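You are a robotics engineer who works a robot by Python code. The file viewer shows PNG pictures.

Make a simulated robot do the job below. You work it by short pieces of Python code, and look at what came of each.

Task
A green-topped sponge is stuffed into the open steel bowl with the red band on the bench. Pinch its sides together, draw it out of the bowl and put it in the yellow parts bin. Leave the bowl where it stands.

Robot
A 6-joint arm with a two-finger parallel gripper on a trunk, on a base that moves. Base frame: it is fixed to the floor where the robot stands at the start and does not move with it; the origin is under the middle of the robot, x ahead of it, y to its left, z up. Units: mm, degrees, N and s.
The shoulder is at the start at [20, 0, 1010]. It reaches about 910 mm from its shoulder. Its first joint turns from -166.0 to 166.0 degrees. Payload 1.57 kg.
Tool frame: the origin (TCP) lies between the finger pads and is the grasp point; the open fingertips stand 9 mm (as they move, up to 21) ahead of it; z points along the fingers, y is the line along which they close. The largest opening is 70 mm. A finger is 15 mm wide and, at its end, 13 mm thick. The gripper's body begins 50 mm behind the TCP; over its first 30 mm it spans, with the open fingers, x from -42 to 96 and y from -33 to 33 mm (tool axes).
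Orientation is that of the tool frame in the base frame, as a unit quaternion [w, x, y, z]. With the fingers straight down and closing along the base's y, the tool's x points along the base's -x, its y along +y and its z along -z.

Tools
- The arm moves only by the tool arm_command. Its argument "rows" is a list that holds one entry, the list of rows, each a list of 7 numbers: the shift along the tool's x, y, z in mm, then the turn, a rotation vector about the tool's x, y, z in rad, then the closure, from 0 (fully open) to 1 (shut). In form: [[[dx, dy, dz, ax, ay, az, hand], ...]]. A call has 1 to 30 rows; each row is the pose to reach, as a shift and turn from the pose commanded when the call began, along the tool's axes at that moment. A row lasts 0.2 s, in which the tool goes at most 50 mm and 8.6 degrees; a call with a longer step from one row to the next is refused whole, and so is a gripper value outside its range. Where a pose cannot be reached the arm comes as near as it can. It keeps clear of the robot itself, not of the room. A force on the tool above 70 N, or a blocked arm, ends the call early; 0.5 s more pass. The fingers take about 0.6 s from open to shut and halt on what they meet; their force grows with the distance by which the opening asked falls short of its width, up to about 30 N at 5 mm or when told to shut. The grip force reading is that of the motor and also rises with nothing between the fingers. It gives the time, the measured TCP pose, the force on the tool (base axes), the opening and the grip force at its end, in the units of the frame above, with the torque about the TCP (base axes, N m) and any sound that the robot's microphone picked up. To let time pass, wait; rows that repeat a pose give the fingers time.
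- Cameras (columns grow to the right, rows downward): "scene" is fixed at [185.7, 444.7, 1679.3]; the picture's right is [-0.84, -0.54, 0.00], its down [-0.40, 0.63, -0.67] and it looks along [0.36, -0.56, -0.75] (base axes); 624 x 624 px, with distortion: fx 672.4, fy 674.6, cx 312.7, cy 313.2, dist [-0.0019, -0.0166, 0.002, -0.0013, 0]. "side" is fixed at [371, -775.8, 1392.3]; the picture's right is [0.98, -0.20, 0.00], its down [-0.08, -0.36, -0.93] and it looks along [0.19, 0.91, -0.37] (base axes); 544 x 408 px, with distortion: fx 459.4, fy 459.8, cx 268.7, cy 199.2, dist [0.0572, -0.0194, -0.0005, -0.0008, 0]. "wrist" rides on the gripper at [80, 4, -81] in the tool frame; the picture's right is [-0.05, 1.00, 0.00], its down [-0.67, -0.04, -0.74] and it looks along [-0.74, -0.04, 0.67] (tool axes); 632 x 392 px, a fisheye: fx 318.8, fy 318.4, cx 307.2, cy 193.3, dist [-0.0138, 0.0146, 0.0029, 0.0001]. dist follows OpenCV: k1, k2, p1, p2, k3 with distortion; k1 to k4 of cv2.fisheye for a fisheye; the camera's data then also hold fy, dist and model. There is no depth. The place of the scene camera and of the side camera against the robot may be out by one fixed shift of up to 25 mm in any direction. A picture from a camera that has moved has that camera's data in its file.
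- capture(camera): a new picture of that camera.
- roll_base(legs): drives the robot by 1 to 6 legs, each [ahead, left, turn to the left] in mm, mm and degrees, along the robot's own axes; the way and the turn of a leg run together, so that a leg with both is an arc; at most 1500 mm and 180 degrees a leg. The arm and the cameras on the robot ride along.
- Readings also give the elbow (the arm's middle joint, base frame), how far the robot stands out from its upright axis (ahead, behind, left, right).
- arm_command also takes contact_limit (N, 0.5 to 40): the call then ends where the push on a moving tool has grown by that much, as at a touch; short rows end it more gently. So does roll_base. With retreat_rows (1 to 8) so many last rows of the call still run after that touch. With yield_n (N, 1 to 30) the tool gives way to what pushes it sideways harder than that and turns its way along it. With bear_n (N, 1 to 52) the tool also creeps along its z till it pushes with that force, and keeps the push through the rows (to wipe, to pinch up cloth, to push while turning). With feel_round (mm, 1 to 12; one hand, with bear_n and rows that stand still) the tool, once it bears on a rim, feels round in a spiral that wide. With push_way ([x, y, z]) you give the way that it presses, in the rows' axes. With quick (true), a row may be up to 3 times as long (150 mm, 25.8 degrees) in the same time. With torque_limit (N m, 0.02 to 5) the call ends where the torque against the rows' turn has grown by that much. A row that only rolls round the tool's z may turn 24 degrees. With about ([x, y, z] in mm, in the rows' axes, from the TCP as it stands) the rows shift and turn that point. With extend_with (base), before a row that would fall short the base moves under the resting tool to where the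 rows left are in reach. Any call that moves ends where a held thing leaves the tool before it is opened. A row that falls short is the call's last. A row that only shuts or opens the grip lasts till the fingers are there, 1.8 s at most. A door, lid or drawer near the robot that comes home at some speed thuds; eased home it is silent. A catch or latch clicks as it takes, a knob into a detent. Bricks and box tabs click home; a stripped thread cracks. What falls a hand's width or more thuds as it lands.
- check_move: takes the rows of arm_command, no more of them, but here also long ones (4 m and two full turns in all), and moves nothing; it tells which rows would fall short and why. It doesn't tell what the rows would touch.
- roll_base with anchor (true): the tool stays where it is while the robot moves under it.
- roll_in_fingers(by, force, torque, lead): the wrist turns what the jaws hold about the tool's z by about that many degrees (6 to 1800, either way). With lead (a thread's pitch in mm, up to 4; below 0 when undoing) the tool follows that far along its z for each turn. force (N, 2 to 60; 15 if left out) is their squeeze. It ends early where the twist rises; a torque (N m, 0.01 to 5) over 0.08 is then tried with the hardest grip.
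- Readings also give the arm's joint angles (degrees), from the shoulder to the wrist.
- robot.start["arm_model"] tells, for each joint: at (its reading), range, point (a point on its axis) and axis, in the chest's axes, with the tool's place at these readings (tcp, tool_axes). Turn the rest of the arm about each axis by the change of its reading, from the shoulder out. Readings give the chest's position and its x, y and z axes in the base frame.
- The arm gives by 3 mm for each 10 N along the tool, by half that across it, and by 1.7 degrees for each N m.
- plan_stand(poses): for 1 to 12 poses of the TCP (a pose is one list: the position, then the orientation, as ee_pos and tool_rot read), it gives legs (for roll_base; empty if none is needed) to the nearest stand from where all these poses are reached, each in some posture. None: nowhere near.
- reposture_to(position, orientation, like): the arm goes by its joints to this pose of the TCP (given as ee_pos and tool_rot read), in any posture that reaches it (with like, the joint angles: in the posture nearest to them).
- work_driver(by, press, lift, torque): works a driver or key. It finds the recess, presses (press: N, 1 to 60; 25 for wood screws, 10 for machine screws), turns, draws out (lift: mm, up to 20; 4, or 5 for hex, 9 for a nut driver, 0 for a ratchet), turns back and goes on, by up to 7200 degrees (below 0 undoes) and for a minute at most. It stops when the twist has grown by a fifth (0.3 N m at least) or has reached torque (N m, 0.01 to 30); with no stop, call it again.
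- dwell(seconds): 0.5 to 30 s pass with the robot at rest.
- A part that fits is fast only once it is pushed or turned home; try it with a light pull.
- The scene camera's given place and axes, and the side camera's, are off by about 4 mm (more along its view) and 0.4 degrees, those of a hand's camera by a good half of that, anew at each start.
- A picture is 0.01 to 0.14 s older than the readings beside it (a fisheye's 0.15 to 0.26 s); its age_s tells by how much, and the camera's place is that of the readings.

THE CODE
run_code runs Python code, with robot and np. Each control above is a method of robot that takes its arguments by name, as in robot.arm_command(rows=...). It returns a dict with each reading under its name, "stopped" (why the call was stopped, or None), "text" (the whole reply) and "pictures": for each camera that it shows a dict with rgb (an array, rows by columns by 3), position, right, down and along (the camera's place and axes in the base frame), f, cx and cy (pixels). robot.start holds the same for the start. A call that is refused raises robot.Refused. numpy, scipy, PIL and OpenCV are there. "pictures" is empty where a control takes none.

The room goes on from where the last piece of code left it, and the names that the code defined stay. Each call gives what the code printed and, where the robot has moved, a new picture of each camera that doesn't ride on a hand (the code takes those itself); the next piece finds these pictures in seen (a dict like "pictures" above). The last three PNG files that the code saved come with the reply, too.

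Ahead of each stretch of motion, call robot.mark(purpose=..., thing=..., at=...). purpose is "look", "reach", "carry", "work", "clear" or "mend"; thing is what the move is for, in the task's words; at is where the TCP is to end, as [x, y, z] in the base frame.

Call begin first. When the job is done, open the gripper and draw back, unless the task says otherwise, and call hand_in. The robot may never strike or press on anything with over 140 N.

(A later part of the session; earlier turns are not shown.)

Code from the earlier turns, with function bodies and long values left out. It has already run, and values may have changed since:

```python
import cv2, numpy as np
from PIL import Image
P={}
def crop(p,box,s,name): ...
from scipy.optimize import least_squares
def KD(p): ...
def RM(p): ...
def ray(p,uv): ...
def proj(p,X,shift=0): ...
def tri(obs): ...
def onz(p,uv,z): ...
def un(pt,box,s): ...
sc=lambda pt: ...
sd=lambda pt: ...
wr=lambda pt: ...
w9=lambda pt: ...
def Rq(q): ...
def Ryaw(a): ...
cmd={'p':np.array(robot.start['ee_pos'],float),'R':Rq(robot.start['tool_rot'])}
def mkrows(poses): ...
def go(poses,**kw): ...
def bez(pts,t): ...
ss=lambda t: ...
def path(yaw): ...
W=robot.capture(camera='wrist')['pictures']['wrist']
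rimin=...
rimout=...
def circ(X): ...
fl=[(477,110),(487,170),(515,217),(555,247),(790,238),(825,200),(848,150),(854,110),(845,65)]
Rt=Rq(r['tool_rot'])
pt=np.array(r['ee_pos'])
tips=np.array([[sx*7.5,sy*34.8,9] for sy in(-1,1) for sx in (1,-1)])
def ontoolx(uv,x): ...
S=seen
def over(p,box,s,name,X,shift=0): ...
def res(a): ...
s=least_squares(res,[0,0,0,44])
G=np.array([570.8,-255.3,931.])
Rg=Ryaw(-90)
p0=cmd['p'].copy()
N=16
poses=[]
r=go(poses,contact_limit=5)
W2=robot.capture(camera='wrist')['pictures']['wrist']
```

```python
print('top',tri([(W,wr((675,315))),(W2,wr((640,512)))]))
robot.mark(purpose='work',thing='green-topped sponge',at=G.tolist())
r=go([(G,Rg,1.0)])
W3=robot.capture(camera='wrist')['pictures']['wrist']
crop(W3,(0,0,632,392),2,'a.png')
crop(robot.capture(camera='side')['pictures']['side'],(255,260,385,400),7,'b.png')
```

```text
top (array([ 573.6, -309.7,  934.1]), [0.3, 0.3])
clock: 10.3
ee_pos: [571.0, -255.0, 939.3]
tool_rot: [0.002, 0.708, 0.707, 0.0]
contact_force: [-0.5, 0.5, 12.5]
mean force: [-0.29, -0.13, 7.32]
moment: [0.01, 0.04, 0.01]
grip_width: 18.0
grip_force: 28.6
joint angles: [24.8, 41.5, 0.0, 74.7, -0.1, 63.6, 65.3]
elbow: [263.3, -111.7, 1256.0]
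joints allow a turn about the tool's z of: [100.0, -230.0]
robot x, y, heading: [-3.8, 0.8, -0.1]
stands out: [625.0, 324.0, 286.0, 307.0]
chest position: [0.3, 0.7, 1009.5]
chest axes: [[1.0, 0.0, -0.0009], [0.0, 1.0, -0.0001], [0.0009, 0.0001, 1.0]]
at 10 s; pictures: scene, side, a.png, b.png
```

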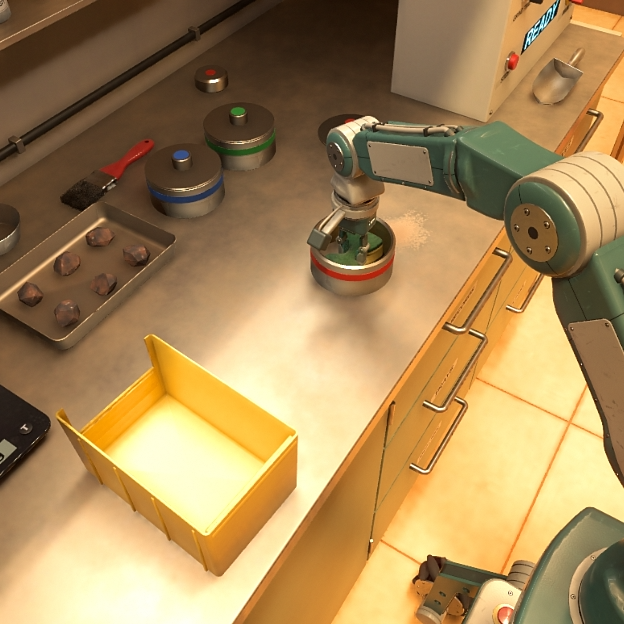

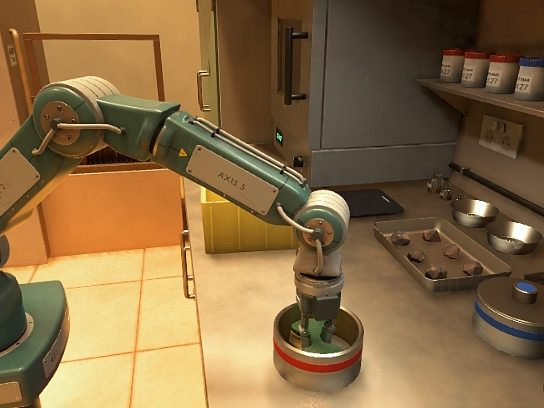

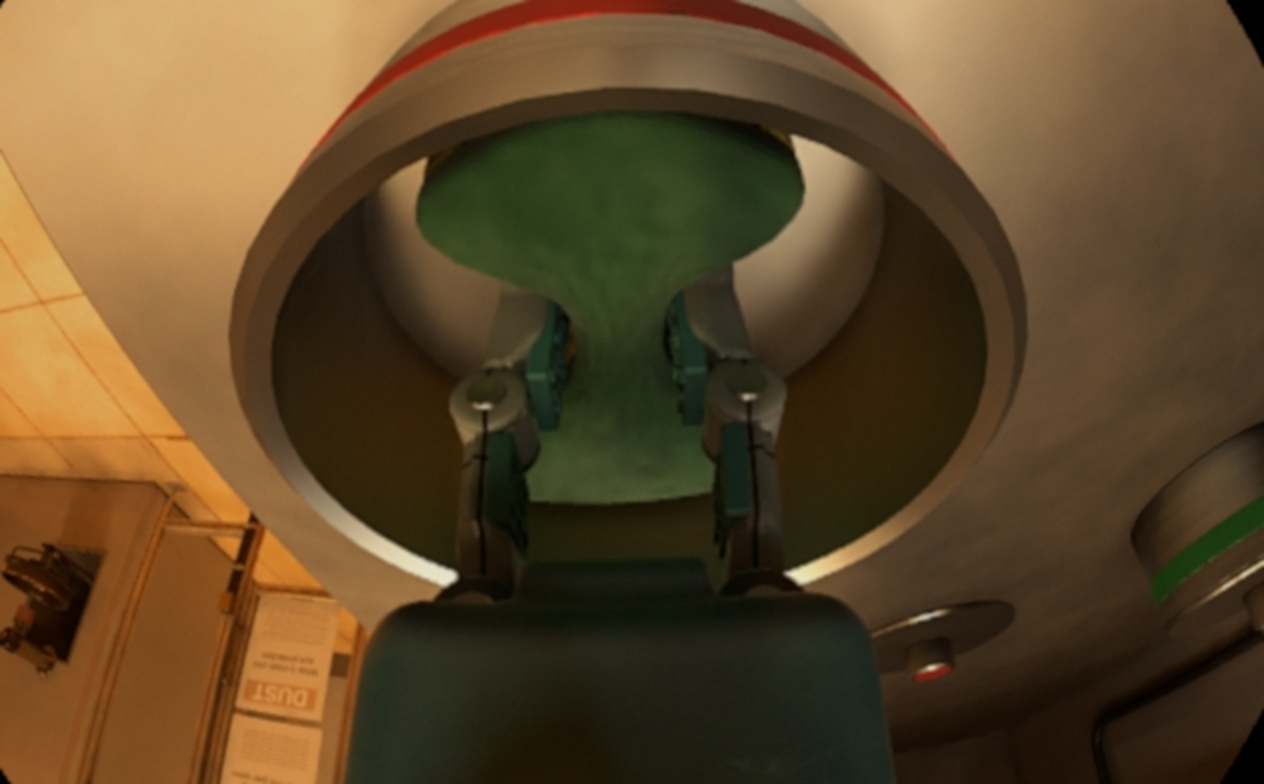

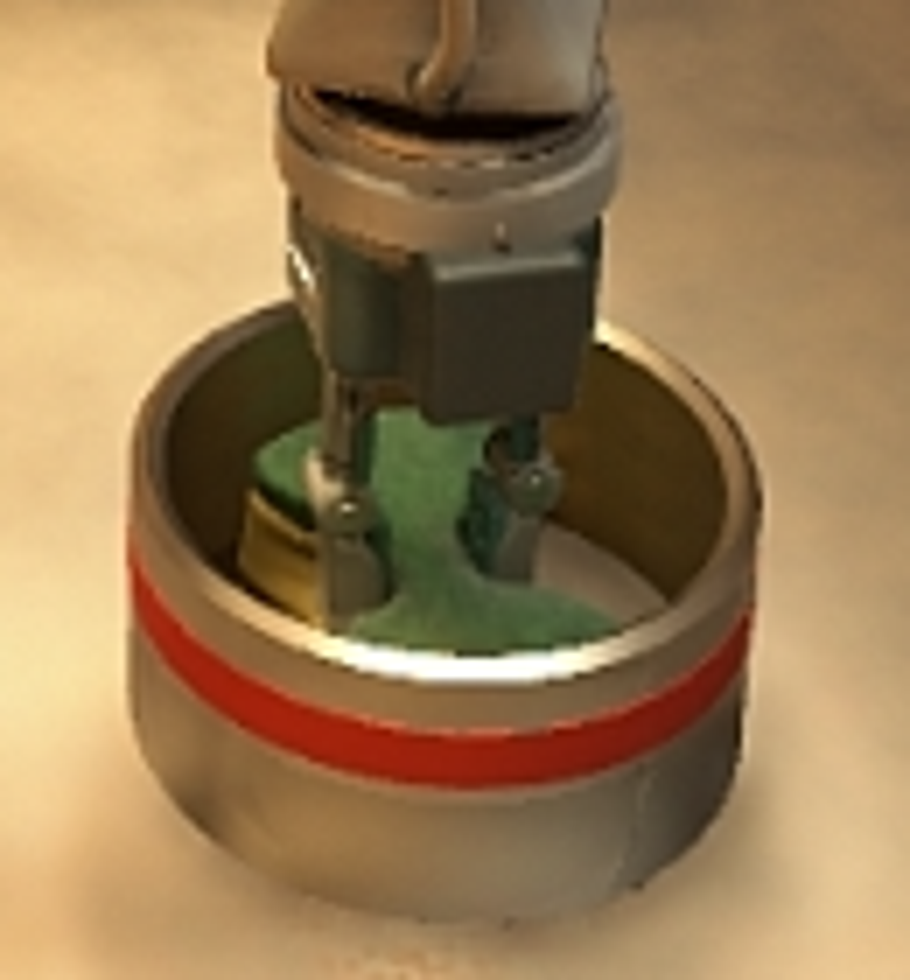

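```python
L=G+[0,0,30]
robot.mark(purpose='work',thing='green-topped sponge',at=L.tolist())
r=go([(G+[0,0,z],Rg,1.0) for z in (4,9,14,19,25,30)])
W4=robot.capture(camera='wrist')['pictures']['wrist']
crop(W4,(0,0,632,392),2,'a.png')
crop(robot.capture(camera='side')['pictures']['side'],(255,260,385,400),7,'b.png')
```

```text
clock: 12.1
ee_pos: [569.4, -254.8, 962.3]
tool_rot: [0.0, 0.708, 0.707, 0.0]
contact_force: [0.3, -0.3, -0.5]
moment: [0.01, 0.03, 0.03]
grip_width: 6.9
grip_force: 18.3
joint angles: [25.0, 39.8, 0.0, 73.8, 0.0, 66.4, 65.1]
elbow: [256.6, -111.6, 1263.9]
joints allow a turn about the tool's z of: [100.0, -230.0]
robot x, y, heading: [-3.8, 0.8, -0.1]
stands out: [623.0, 324.0, 285.0, 307.0]
chest position: [0.9, 0.3, 1009.5]
chest axes: [[1.0, 0.0, -0.0015], [0.0, 1.0, 0.0003], [0.0015, -0.0003, 1.0]]
at 12 s; pictures: scene, side, a.png, b.png
```

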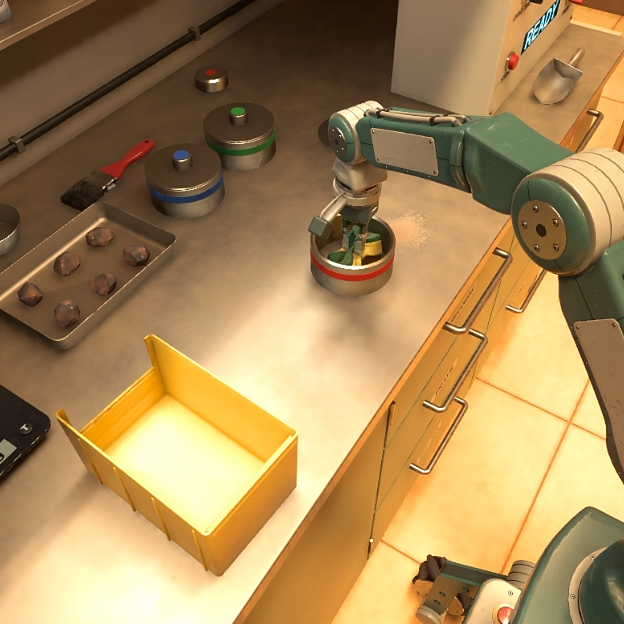

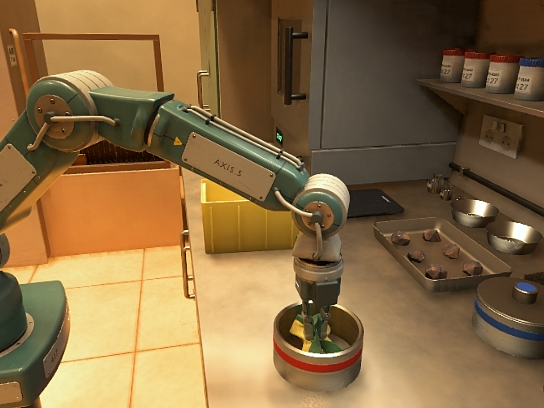

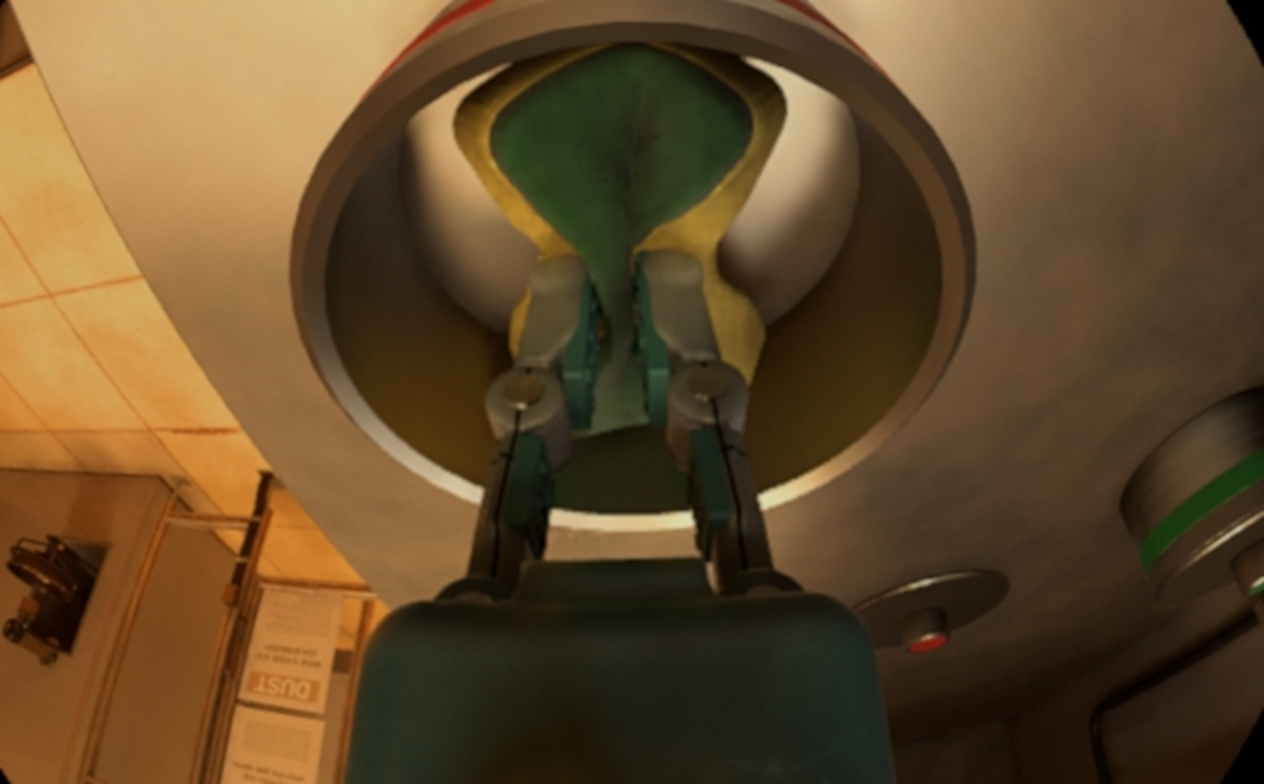

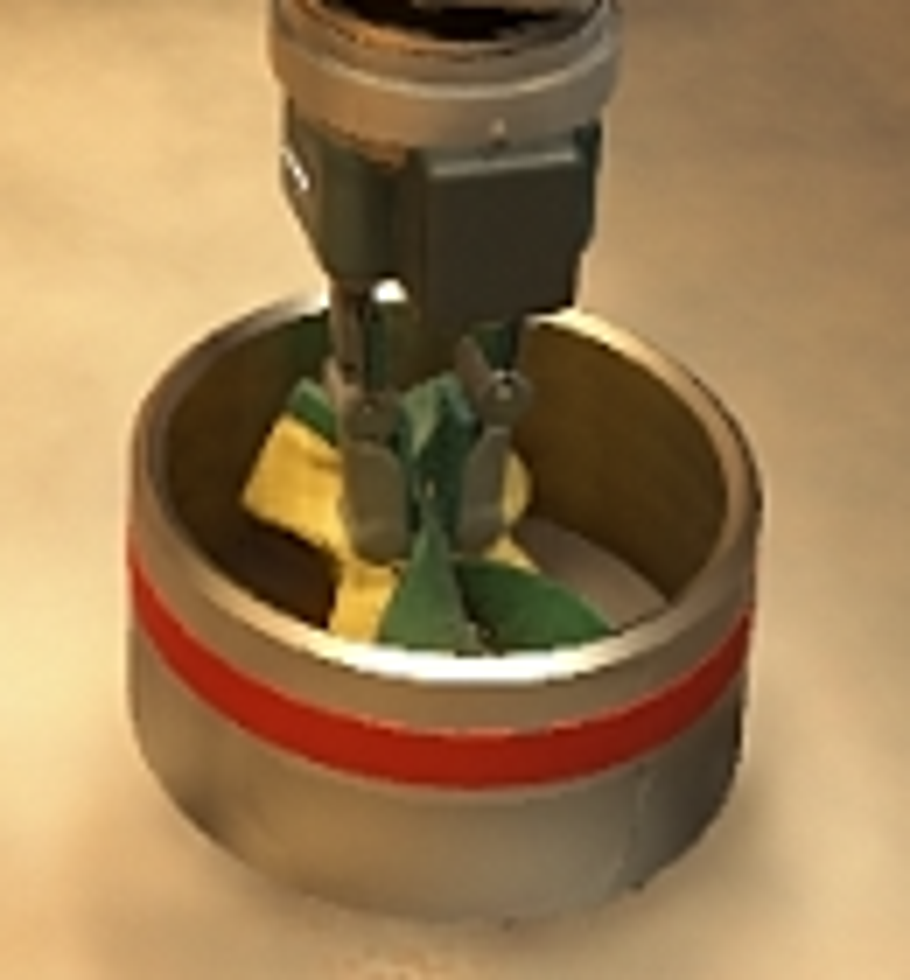

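```python
L=G+[0,0,115]
robot.mark(purpose='work',thing='green-topped sponge',at=L.tolist())
r=go([(G+[0,0,z],Rg,1.0) for z in (35,42,51,61,72,84,96,107,115)])
W5=robot.capture(camera='wrist')['pictures']['wrist']
crop(W5,(0,0,632,392),2,'a.png')
S5=robot.capture(camera='side')['pictures']['side'];C5=robot.capture(camera='scene')['pictures']['scene']
crop(S5,(255,220,385,400),6,'b.png')
crop(C5,(295,140,415,300),6,'c.png')
```

```text
clock: 14.4
ee_pos: [569.0, -256.1, 1047.8]
tool_rot: [0.0, 0.708, 0.707, 0.0]
contact_force: [-0.5, 0.6, -1.0]
moment: [0.01, 0.0, -0.05]
grip_width: 6.9
grip_force: 17.6
joint angles: [25.0, 36.5, 0.0, 65.6, 0.0, 77.9, 65.1]
elbow: [239.8, -104.9, 1277.7]
joints allow a turn about the tool's z of: [100.0, -230.0]
robot x, y, heading: [-3.8, 0.8, -0.1]
stands out: [621.0, 324.0, 285.0, 307.0]
chest position: [0.8, 0.3, 1009.5]
chest axes: [[1.0, 0.0, -0.0015], [0.0, 1.0, 0.0003], [0.0015, -0.0003, 1.0]]
at 14 s; pictures: scene, side, a.png, b.png, c.png
```

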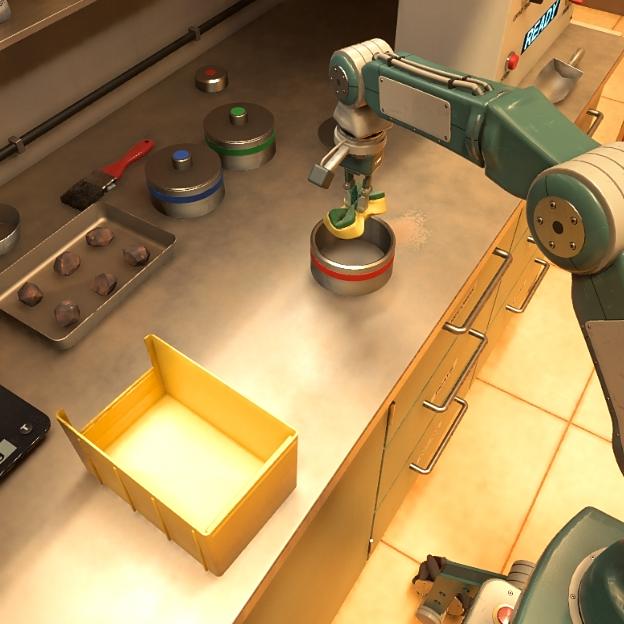

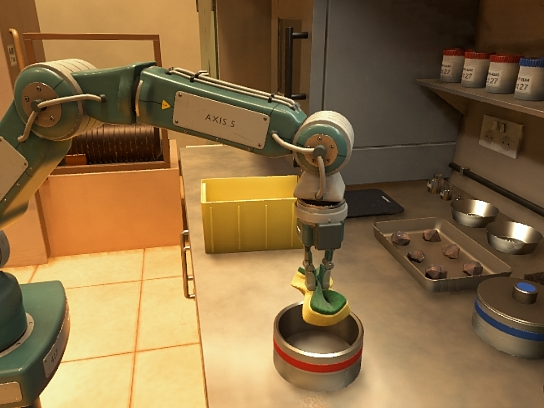

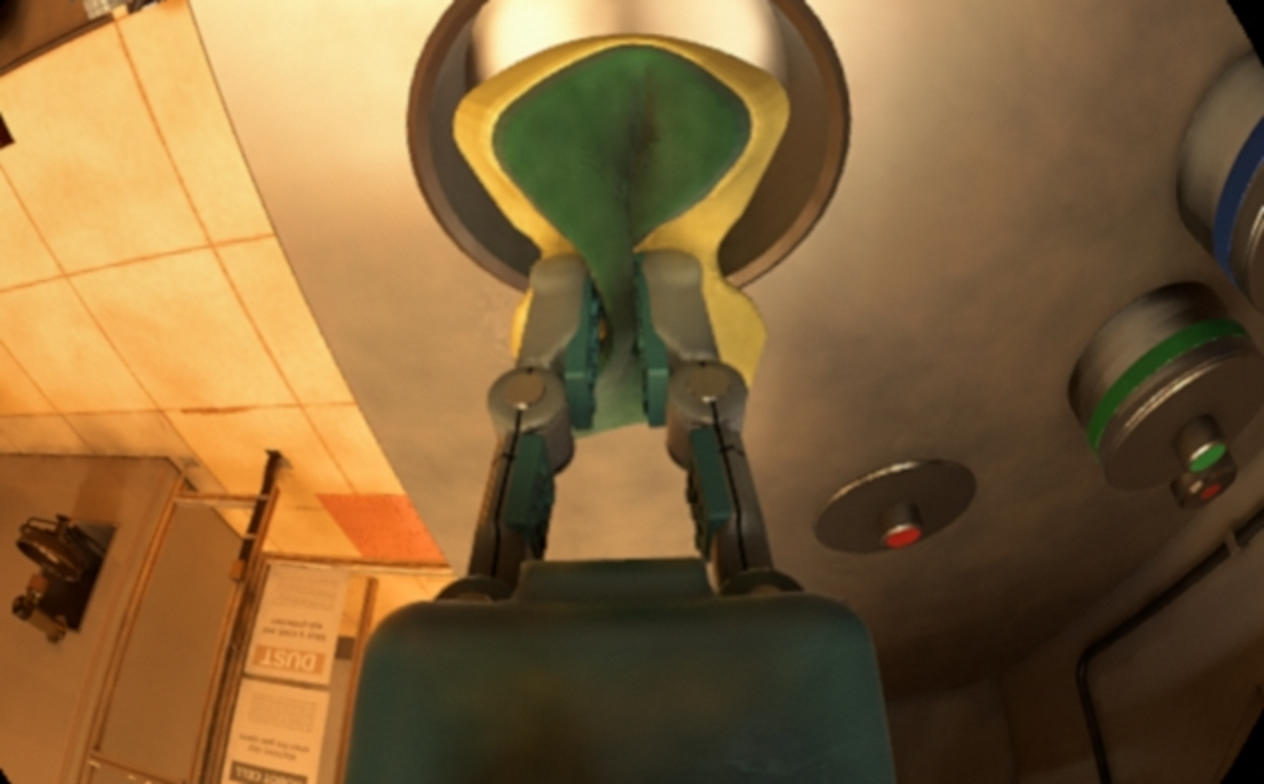

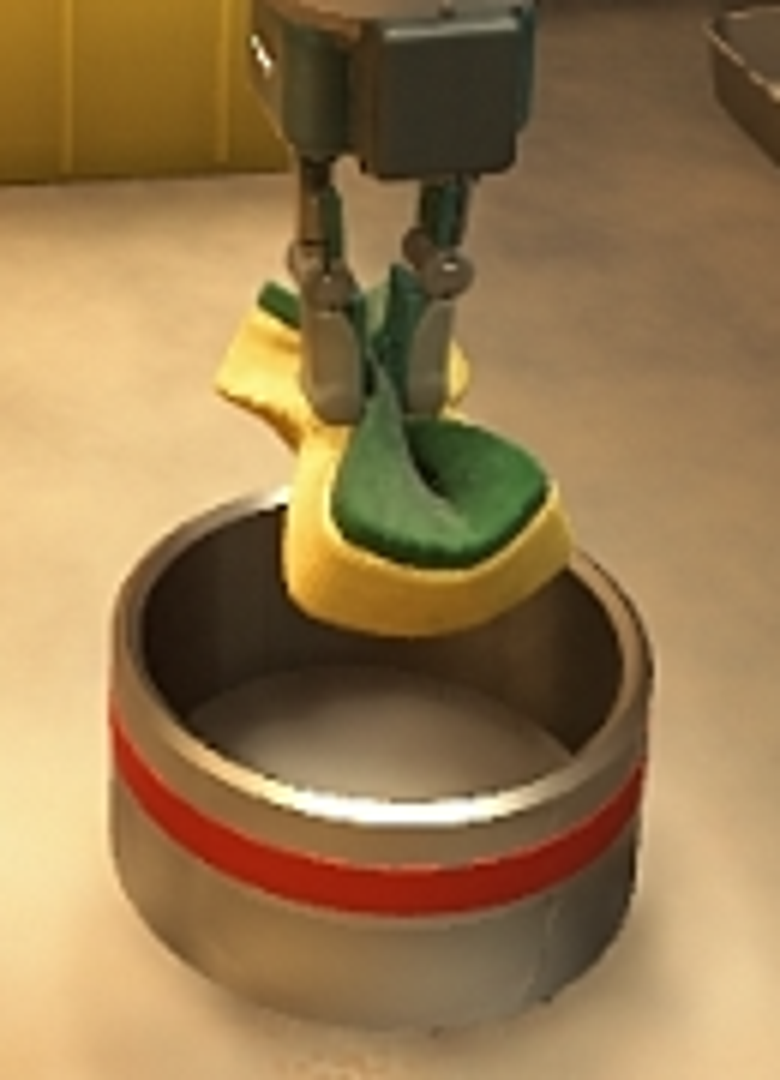

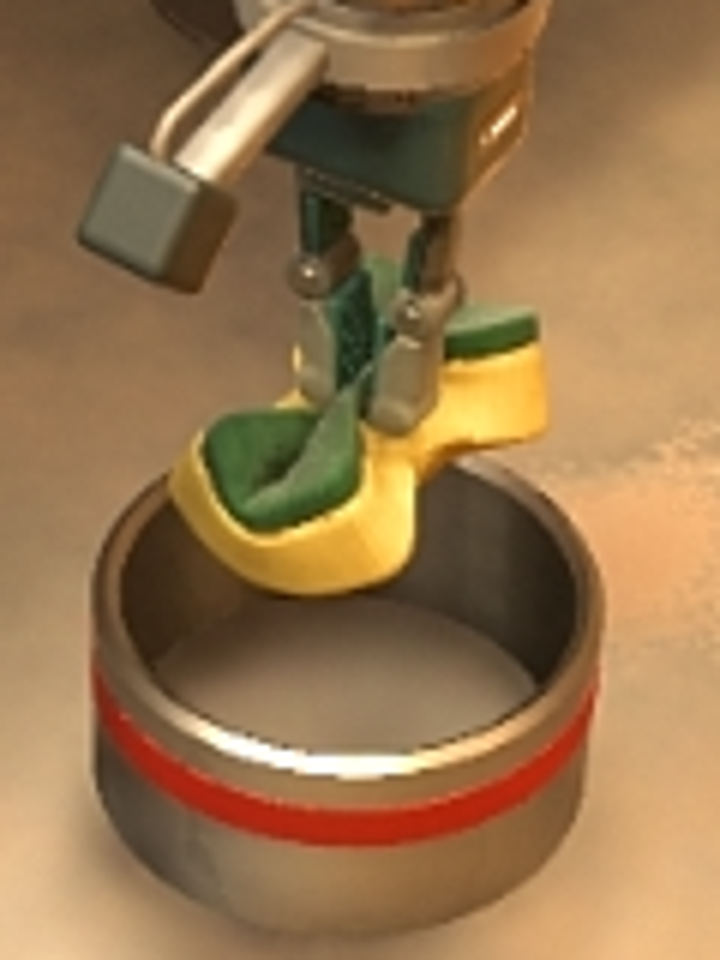

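```python
sh=np.array([16.5,-5,-13.5])
for p,uv,y in [(S5,un((410,635),(255,220),6),-303),(C5,un((315,597),(295,140),6),-212)]:
    d=ray(p,uv)[0];o=p['position']+sh;print('sponge low edge',(o+d*(y-o[1])/d[1]).round(1))
from scipy.interpolate import PchipInterpolator
B=np.array([568,174,980.])
way=np.array([cmd['p'],[570.5,-232,1085],[570,-150,1118],[569,0,1128],[568,115,1122],[568,163,1098],[568,174,1050],B])
u=np.r_[0,np.cumsum(np.linalg.norm(np.diff(way,axis=0),axis=1))];u/=u[-1]
f=PchipInterpolator(u,way);N=26
poses=[(f(ss(i/N)),Ryaw(-90+85*ss(min(1,i/17))),1.0) for i in range(1,N+1)]
c=robot.check_move(rows=mkrows(poses))['text'];print(c)
assert 'every row' in c
robot.mark(purpose='carry',thing='green-topped sponge',at=B.tolist())
r=go(poses)
W6=robot.capture(camera='wrist')['pictures']['wrist']
crop(W6,(0,0,632,392),2,'a.png')
```

```text
sponge low edge [ 560.5 -303.   998.4]
sponge low edge [ 559.1 -212.  1000.6]
every row is in reach
clock: 20.4
ee_pos: [566.0, 174.5, 981.1]
tool_rot: [-0.001, 0.045, 0.999, -0.001]
contact_force: [-0.9, -0.8, -0.5]
moment: [-0.01, 0.02, 0.02]
grip_width: 6.9
grip_force: 18.2
joint angles: [-17.6, 33.6, 0.0, 81.2, 0.0, 65.4, 22.7]
elbow: [241.8, 72.4, 1292.6]
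joints allow a turn about the tool's z of: [150.0, -190.0]
robot x, y, heading: [-3.8, 0.8, -0.1]
stands out: [619.0, 325.0, 288.0, 285.0]
chest position: [2.6, 0.3, 1008.4]
chest axes: [[1.0, 0.0, -0.0015], [0.0, 1.0, -0.0014], [0.0015, 0.0014, 1.0]]
at 20 s; pictures: scene, side, a.png
```

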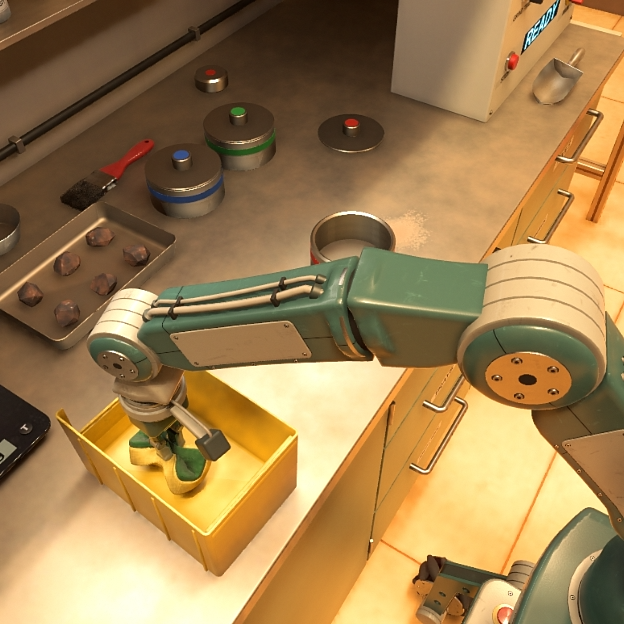

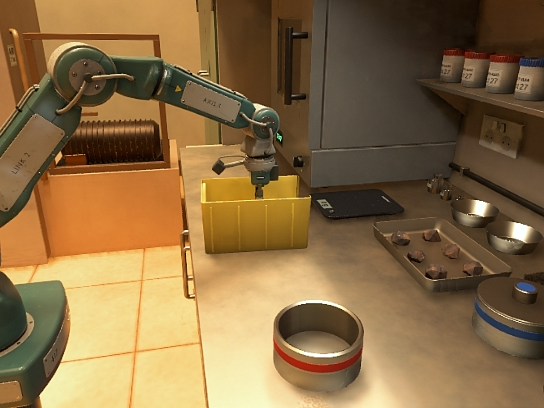

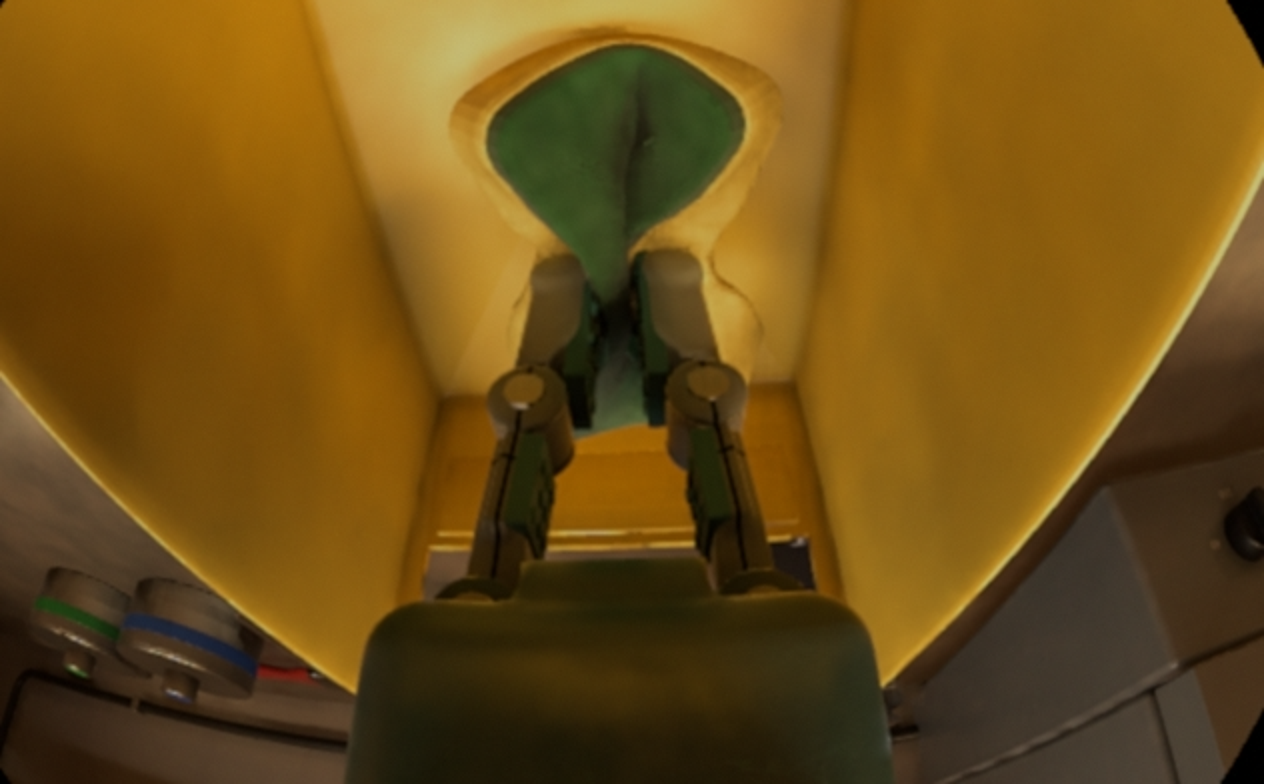

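```python
Rb=cmd['R'];D=np.array([568,174,945.])
robot.mark(purpose='carry',thing='green-topped sponge',at=D.tolist())
r=go([(B+(D-B)*i/7,Rb,1.0) for i in range(1,8)],contact_limit=3)
W7=robot.capture(camera='wrist')['pictures']['wrist']
crop(W7,(0,0,632,392),2,'a.png')
crop(robot.capture(camera='scene')['pictures']['scene'],(60,340,300,580),4,'b.png')
```

```text
clock: 22.5
ee_pos: [566.9, 174.5, 952.6]
tool_rot: [-0.001, 0.045, 0.999, -0.001]
contact_force: [0.1, 0.0, 2.5]
moment: [-0.01, -0.01, 0.02]
grip_width: 6.9
grip_force: 18.1
joint angles: [-17.6, 35.4, 0.0, 83.1, 0.0, 61.7, 22.7]
elbow: [247.5, 74.1, 1284.5]
joints allow a turn about the tool's z of: [150.0, -190.0]
robot x, y, heading: [-3.8, 0.8, -0.1]
stands out: [620.0, 325.0, 288.0, 285.0]
chest position: [2.5, 0.2, 1008.4]
chest axes: [[1.0, 0.0, -0.0014], [0.0, 1.0, -0.0013], [0.0014, 0.0013, 1.0]]
stopped in row 7: the force on the tool changed by as much as was asked; the commanded pose now lies on the row's line, as far along as the tool got
at 22 s; pictures: scene, side, a.png, b.png
```

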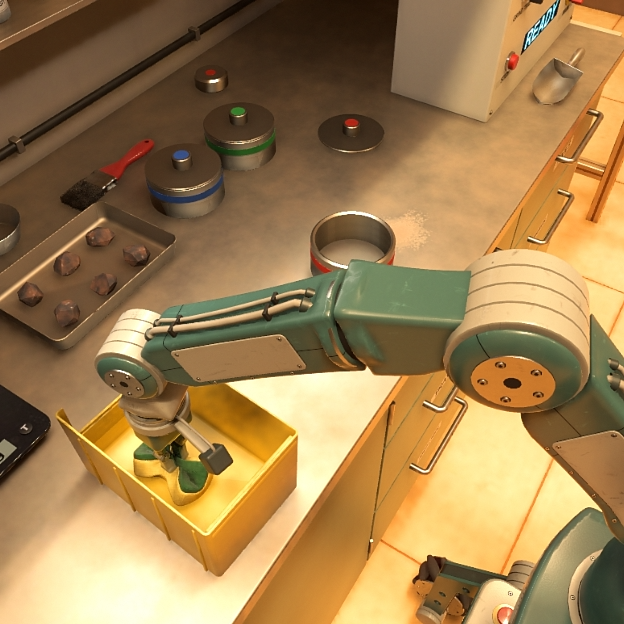

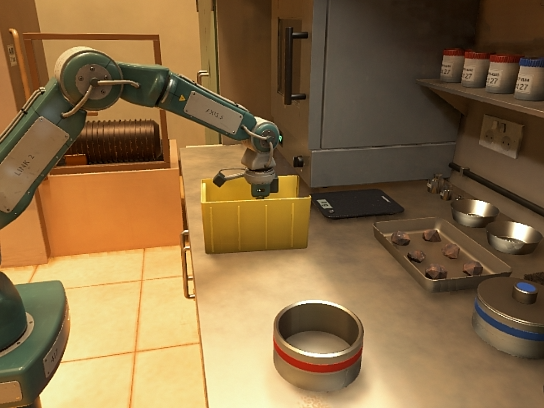

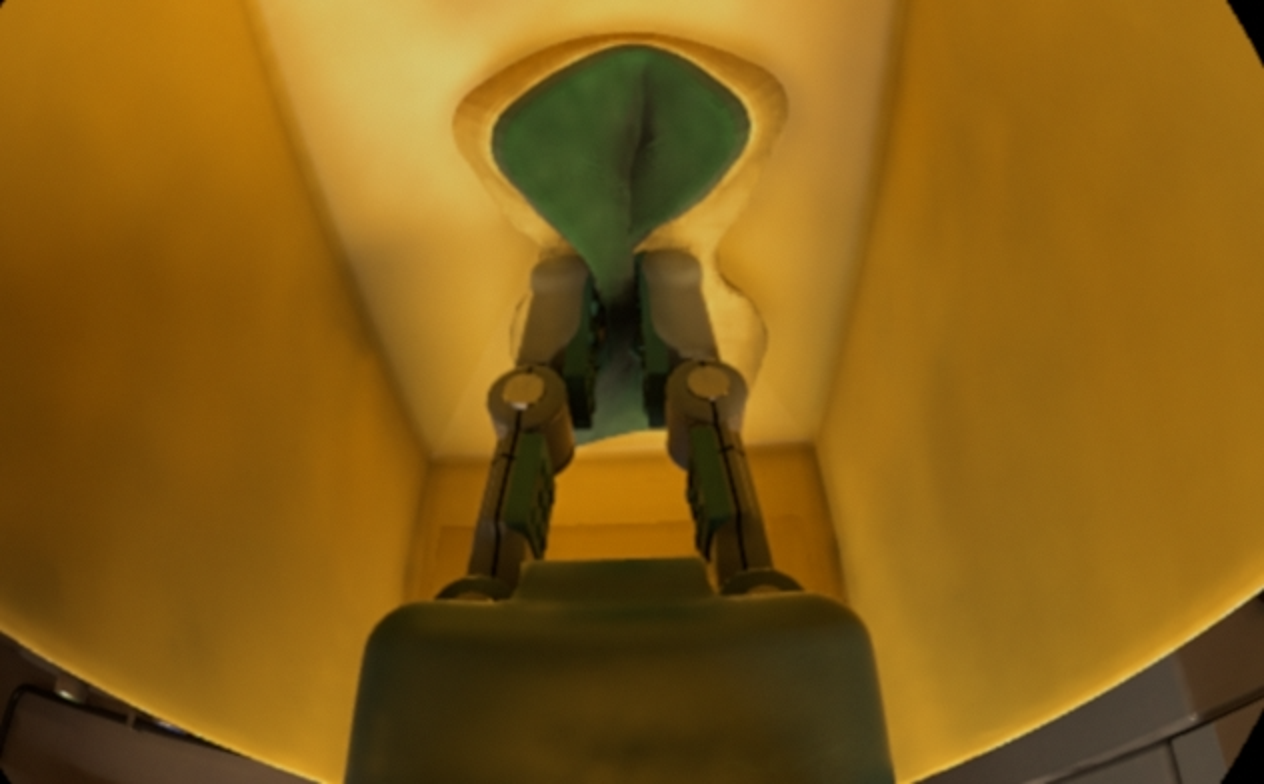

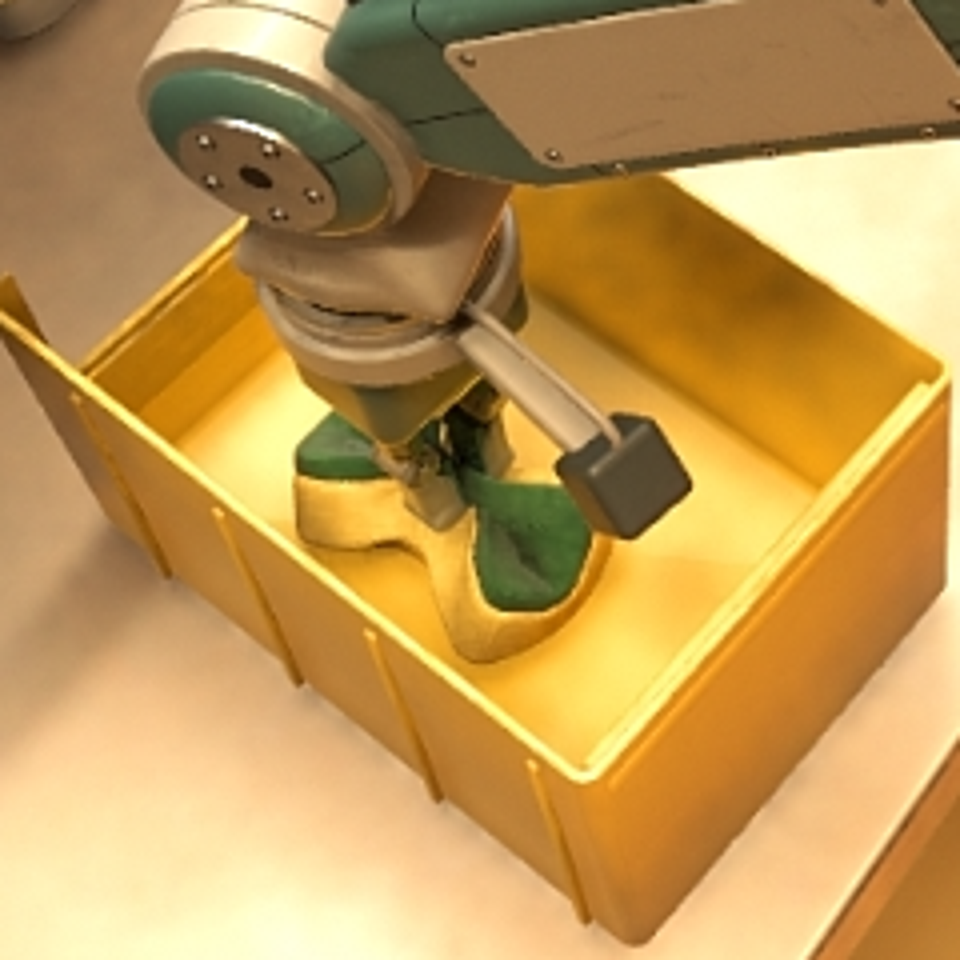

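```python
p0=cmd['p'].copy();Rc=cmd['R'];U=p0+[0,0,190]
robot.mark(purpose='clear',thing='green-topped sponge',at=U.tolist())
poses=[(p0,Rc,h) for h in (0.75,0.55,0.3,0.0)]+[(p0+(U-p0)*ss(i/9),Rc,0) for i in range(1,10)]
r=go(poses)
W8=robot.capture(camera='wrist')['pictures']['wrist']
crop(W8,(0,0,632,392),2,'a.png')
C8=robot.capture(camera='scene')['pictures']['scene']
crop(C8,(60,340,300,580),4,'b.png')
```

```text
clock: 26.6
ee_pos: [567.0, 175.0, 1142.5]
tool_rot: [0.0, 0.045, 0.999, -0.001]
contact_force: [-0.2, -0.5, -0.3]
moment: [-0.03, 0.0, -0.03]
grip_width: 69.8
grip_force: 0.0
joint angles: [-17.7, 29.9, 0.0, 61.4, 0.0, 88.8, 22.7]
elbow: [223.3, 64.8, 1303.5]
joints allow a turn about the tool's z of: [150.0, -190.0]
robot x, y, heading: [-3.8, 0.8, -0.1]
stands out: [616.0, 325.0, 288.0, 285.0]
chest position: [2.5, 0.3, 1008.4]
chest axes: [[1.0, 0.0, -0.0014], [0.0, 1.0, -0.0013], [0.0014, 0.0013, 1.0]]
at 27 s; pictures: scene, side, a.png, b.png
```

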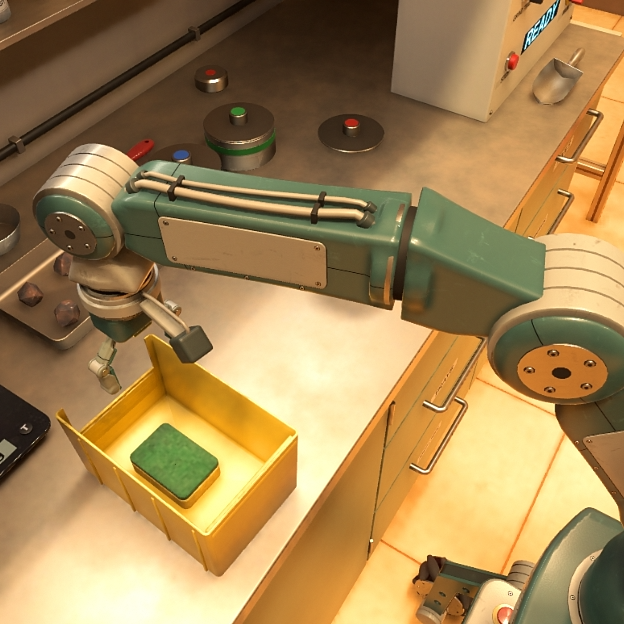

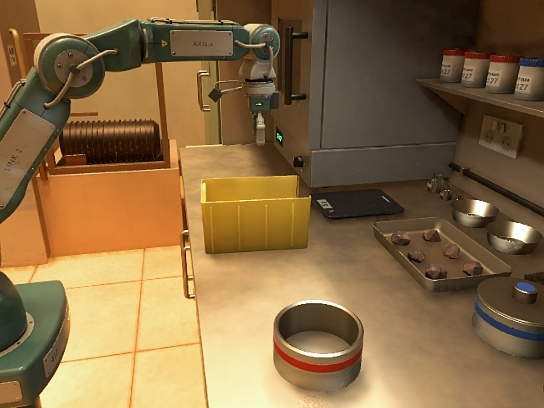

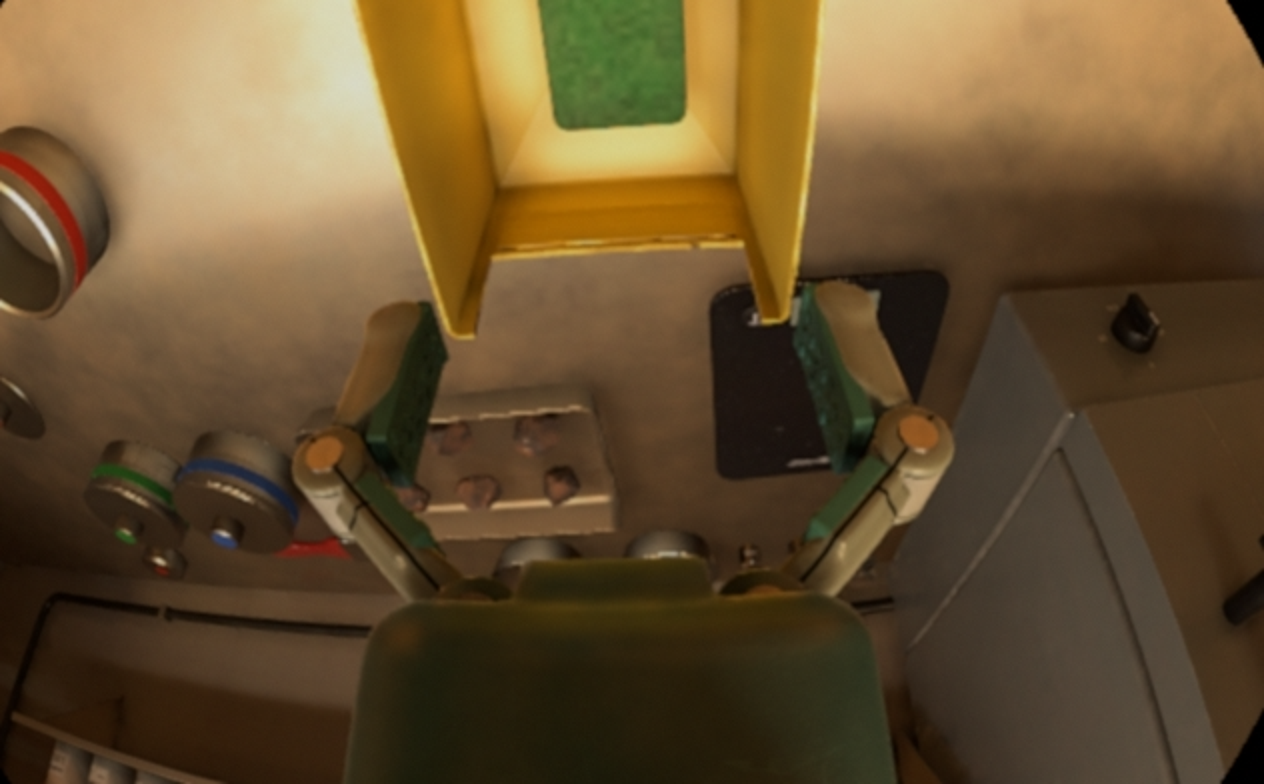

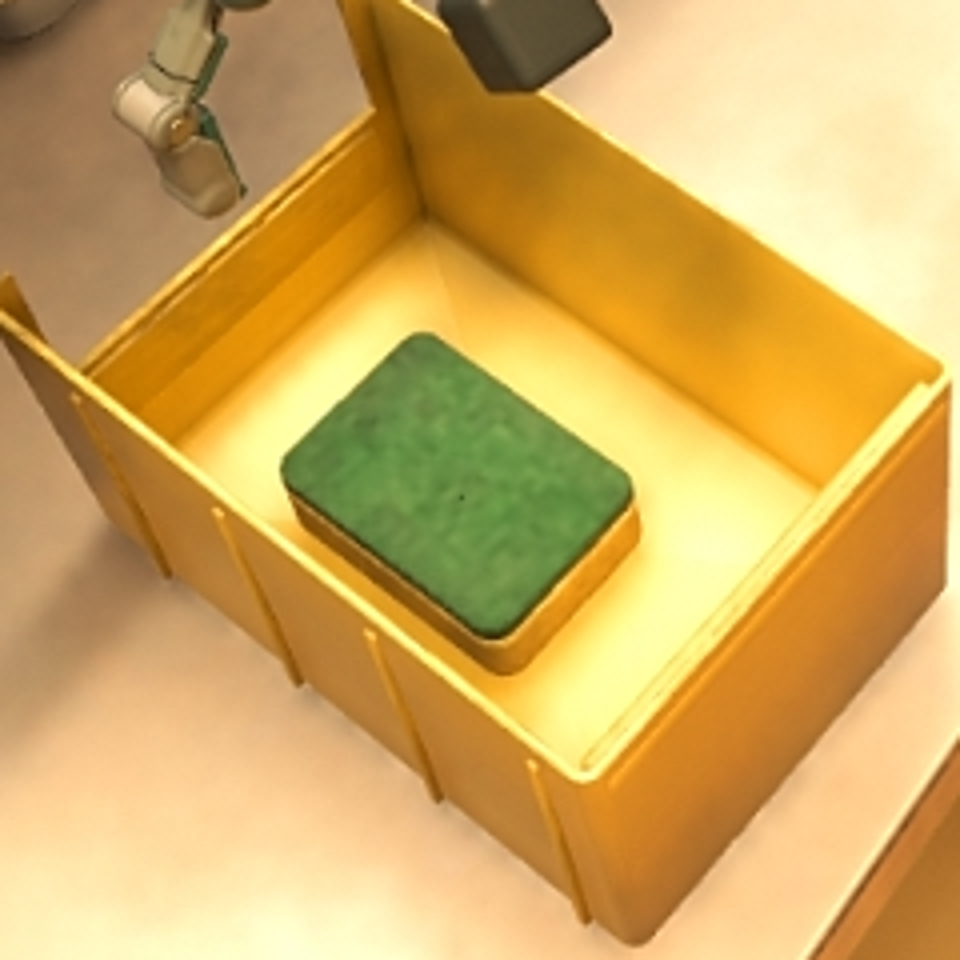

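Request:
hand_in()

```text
Handed in.
```

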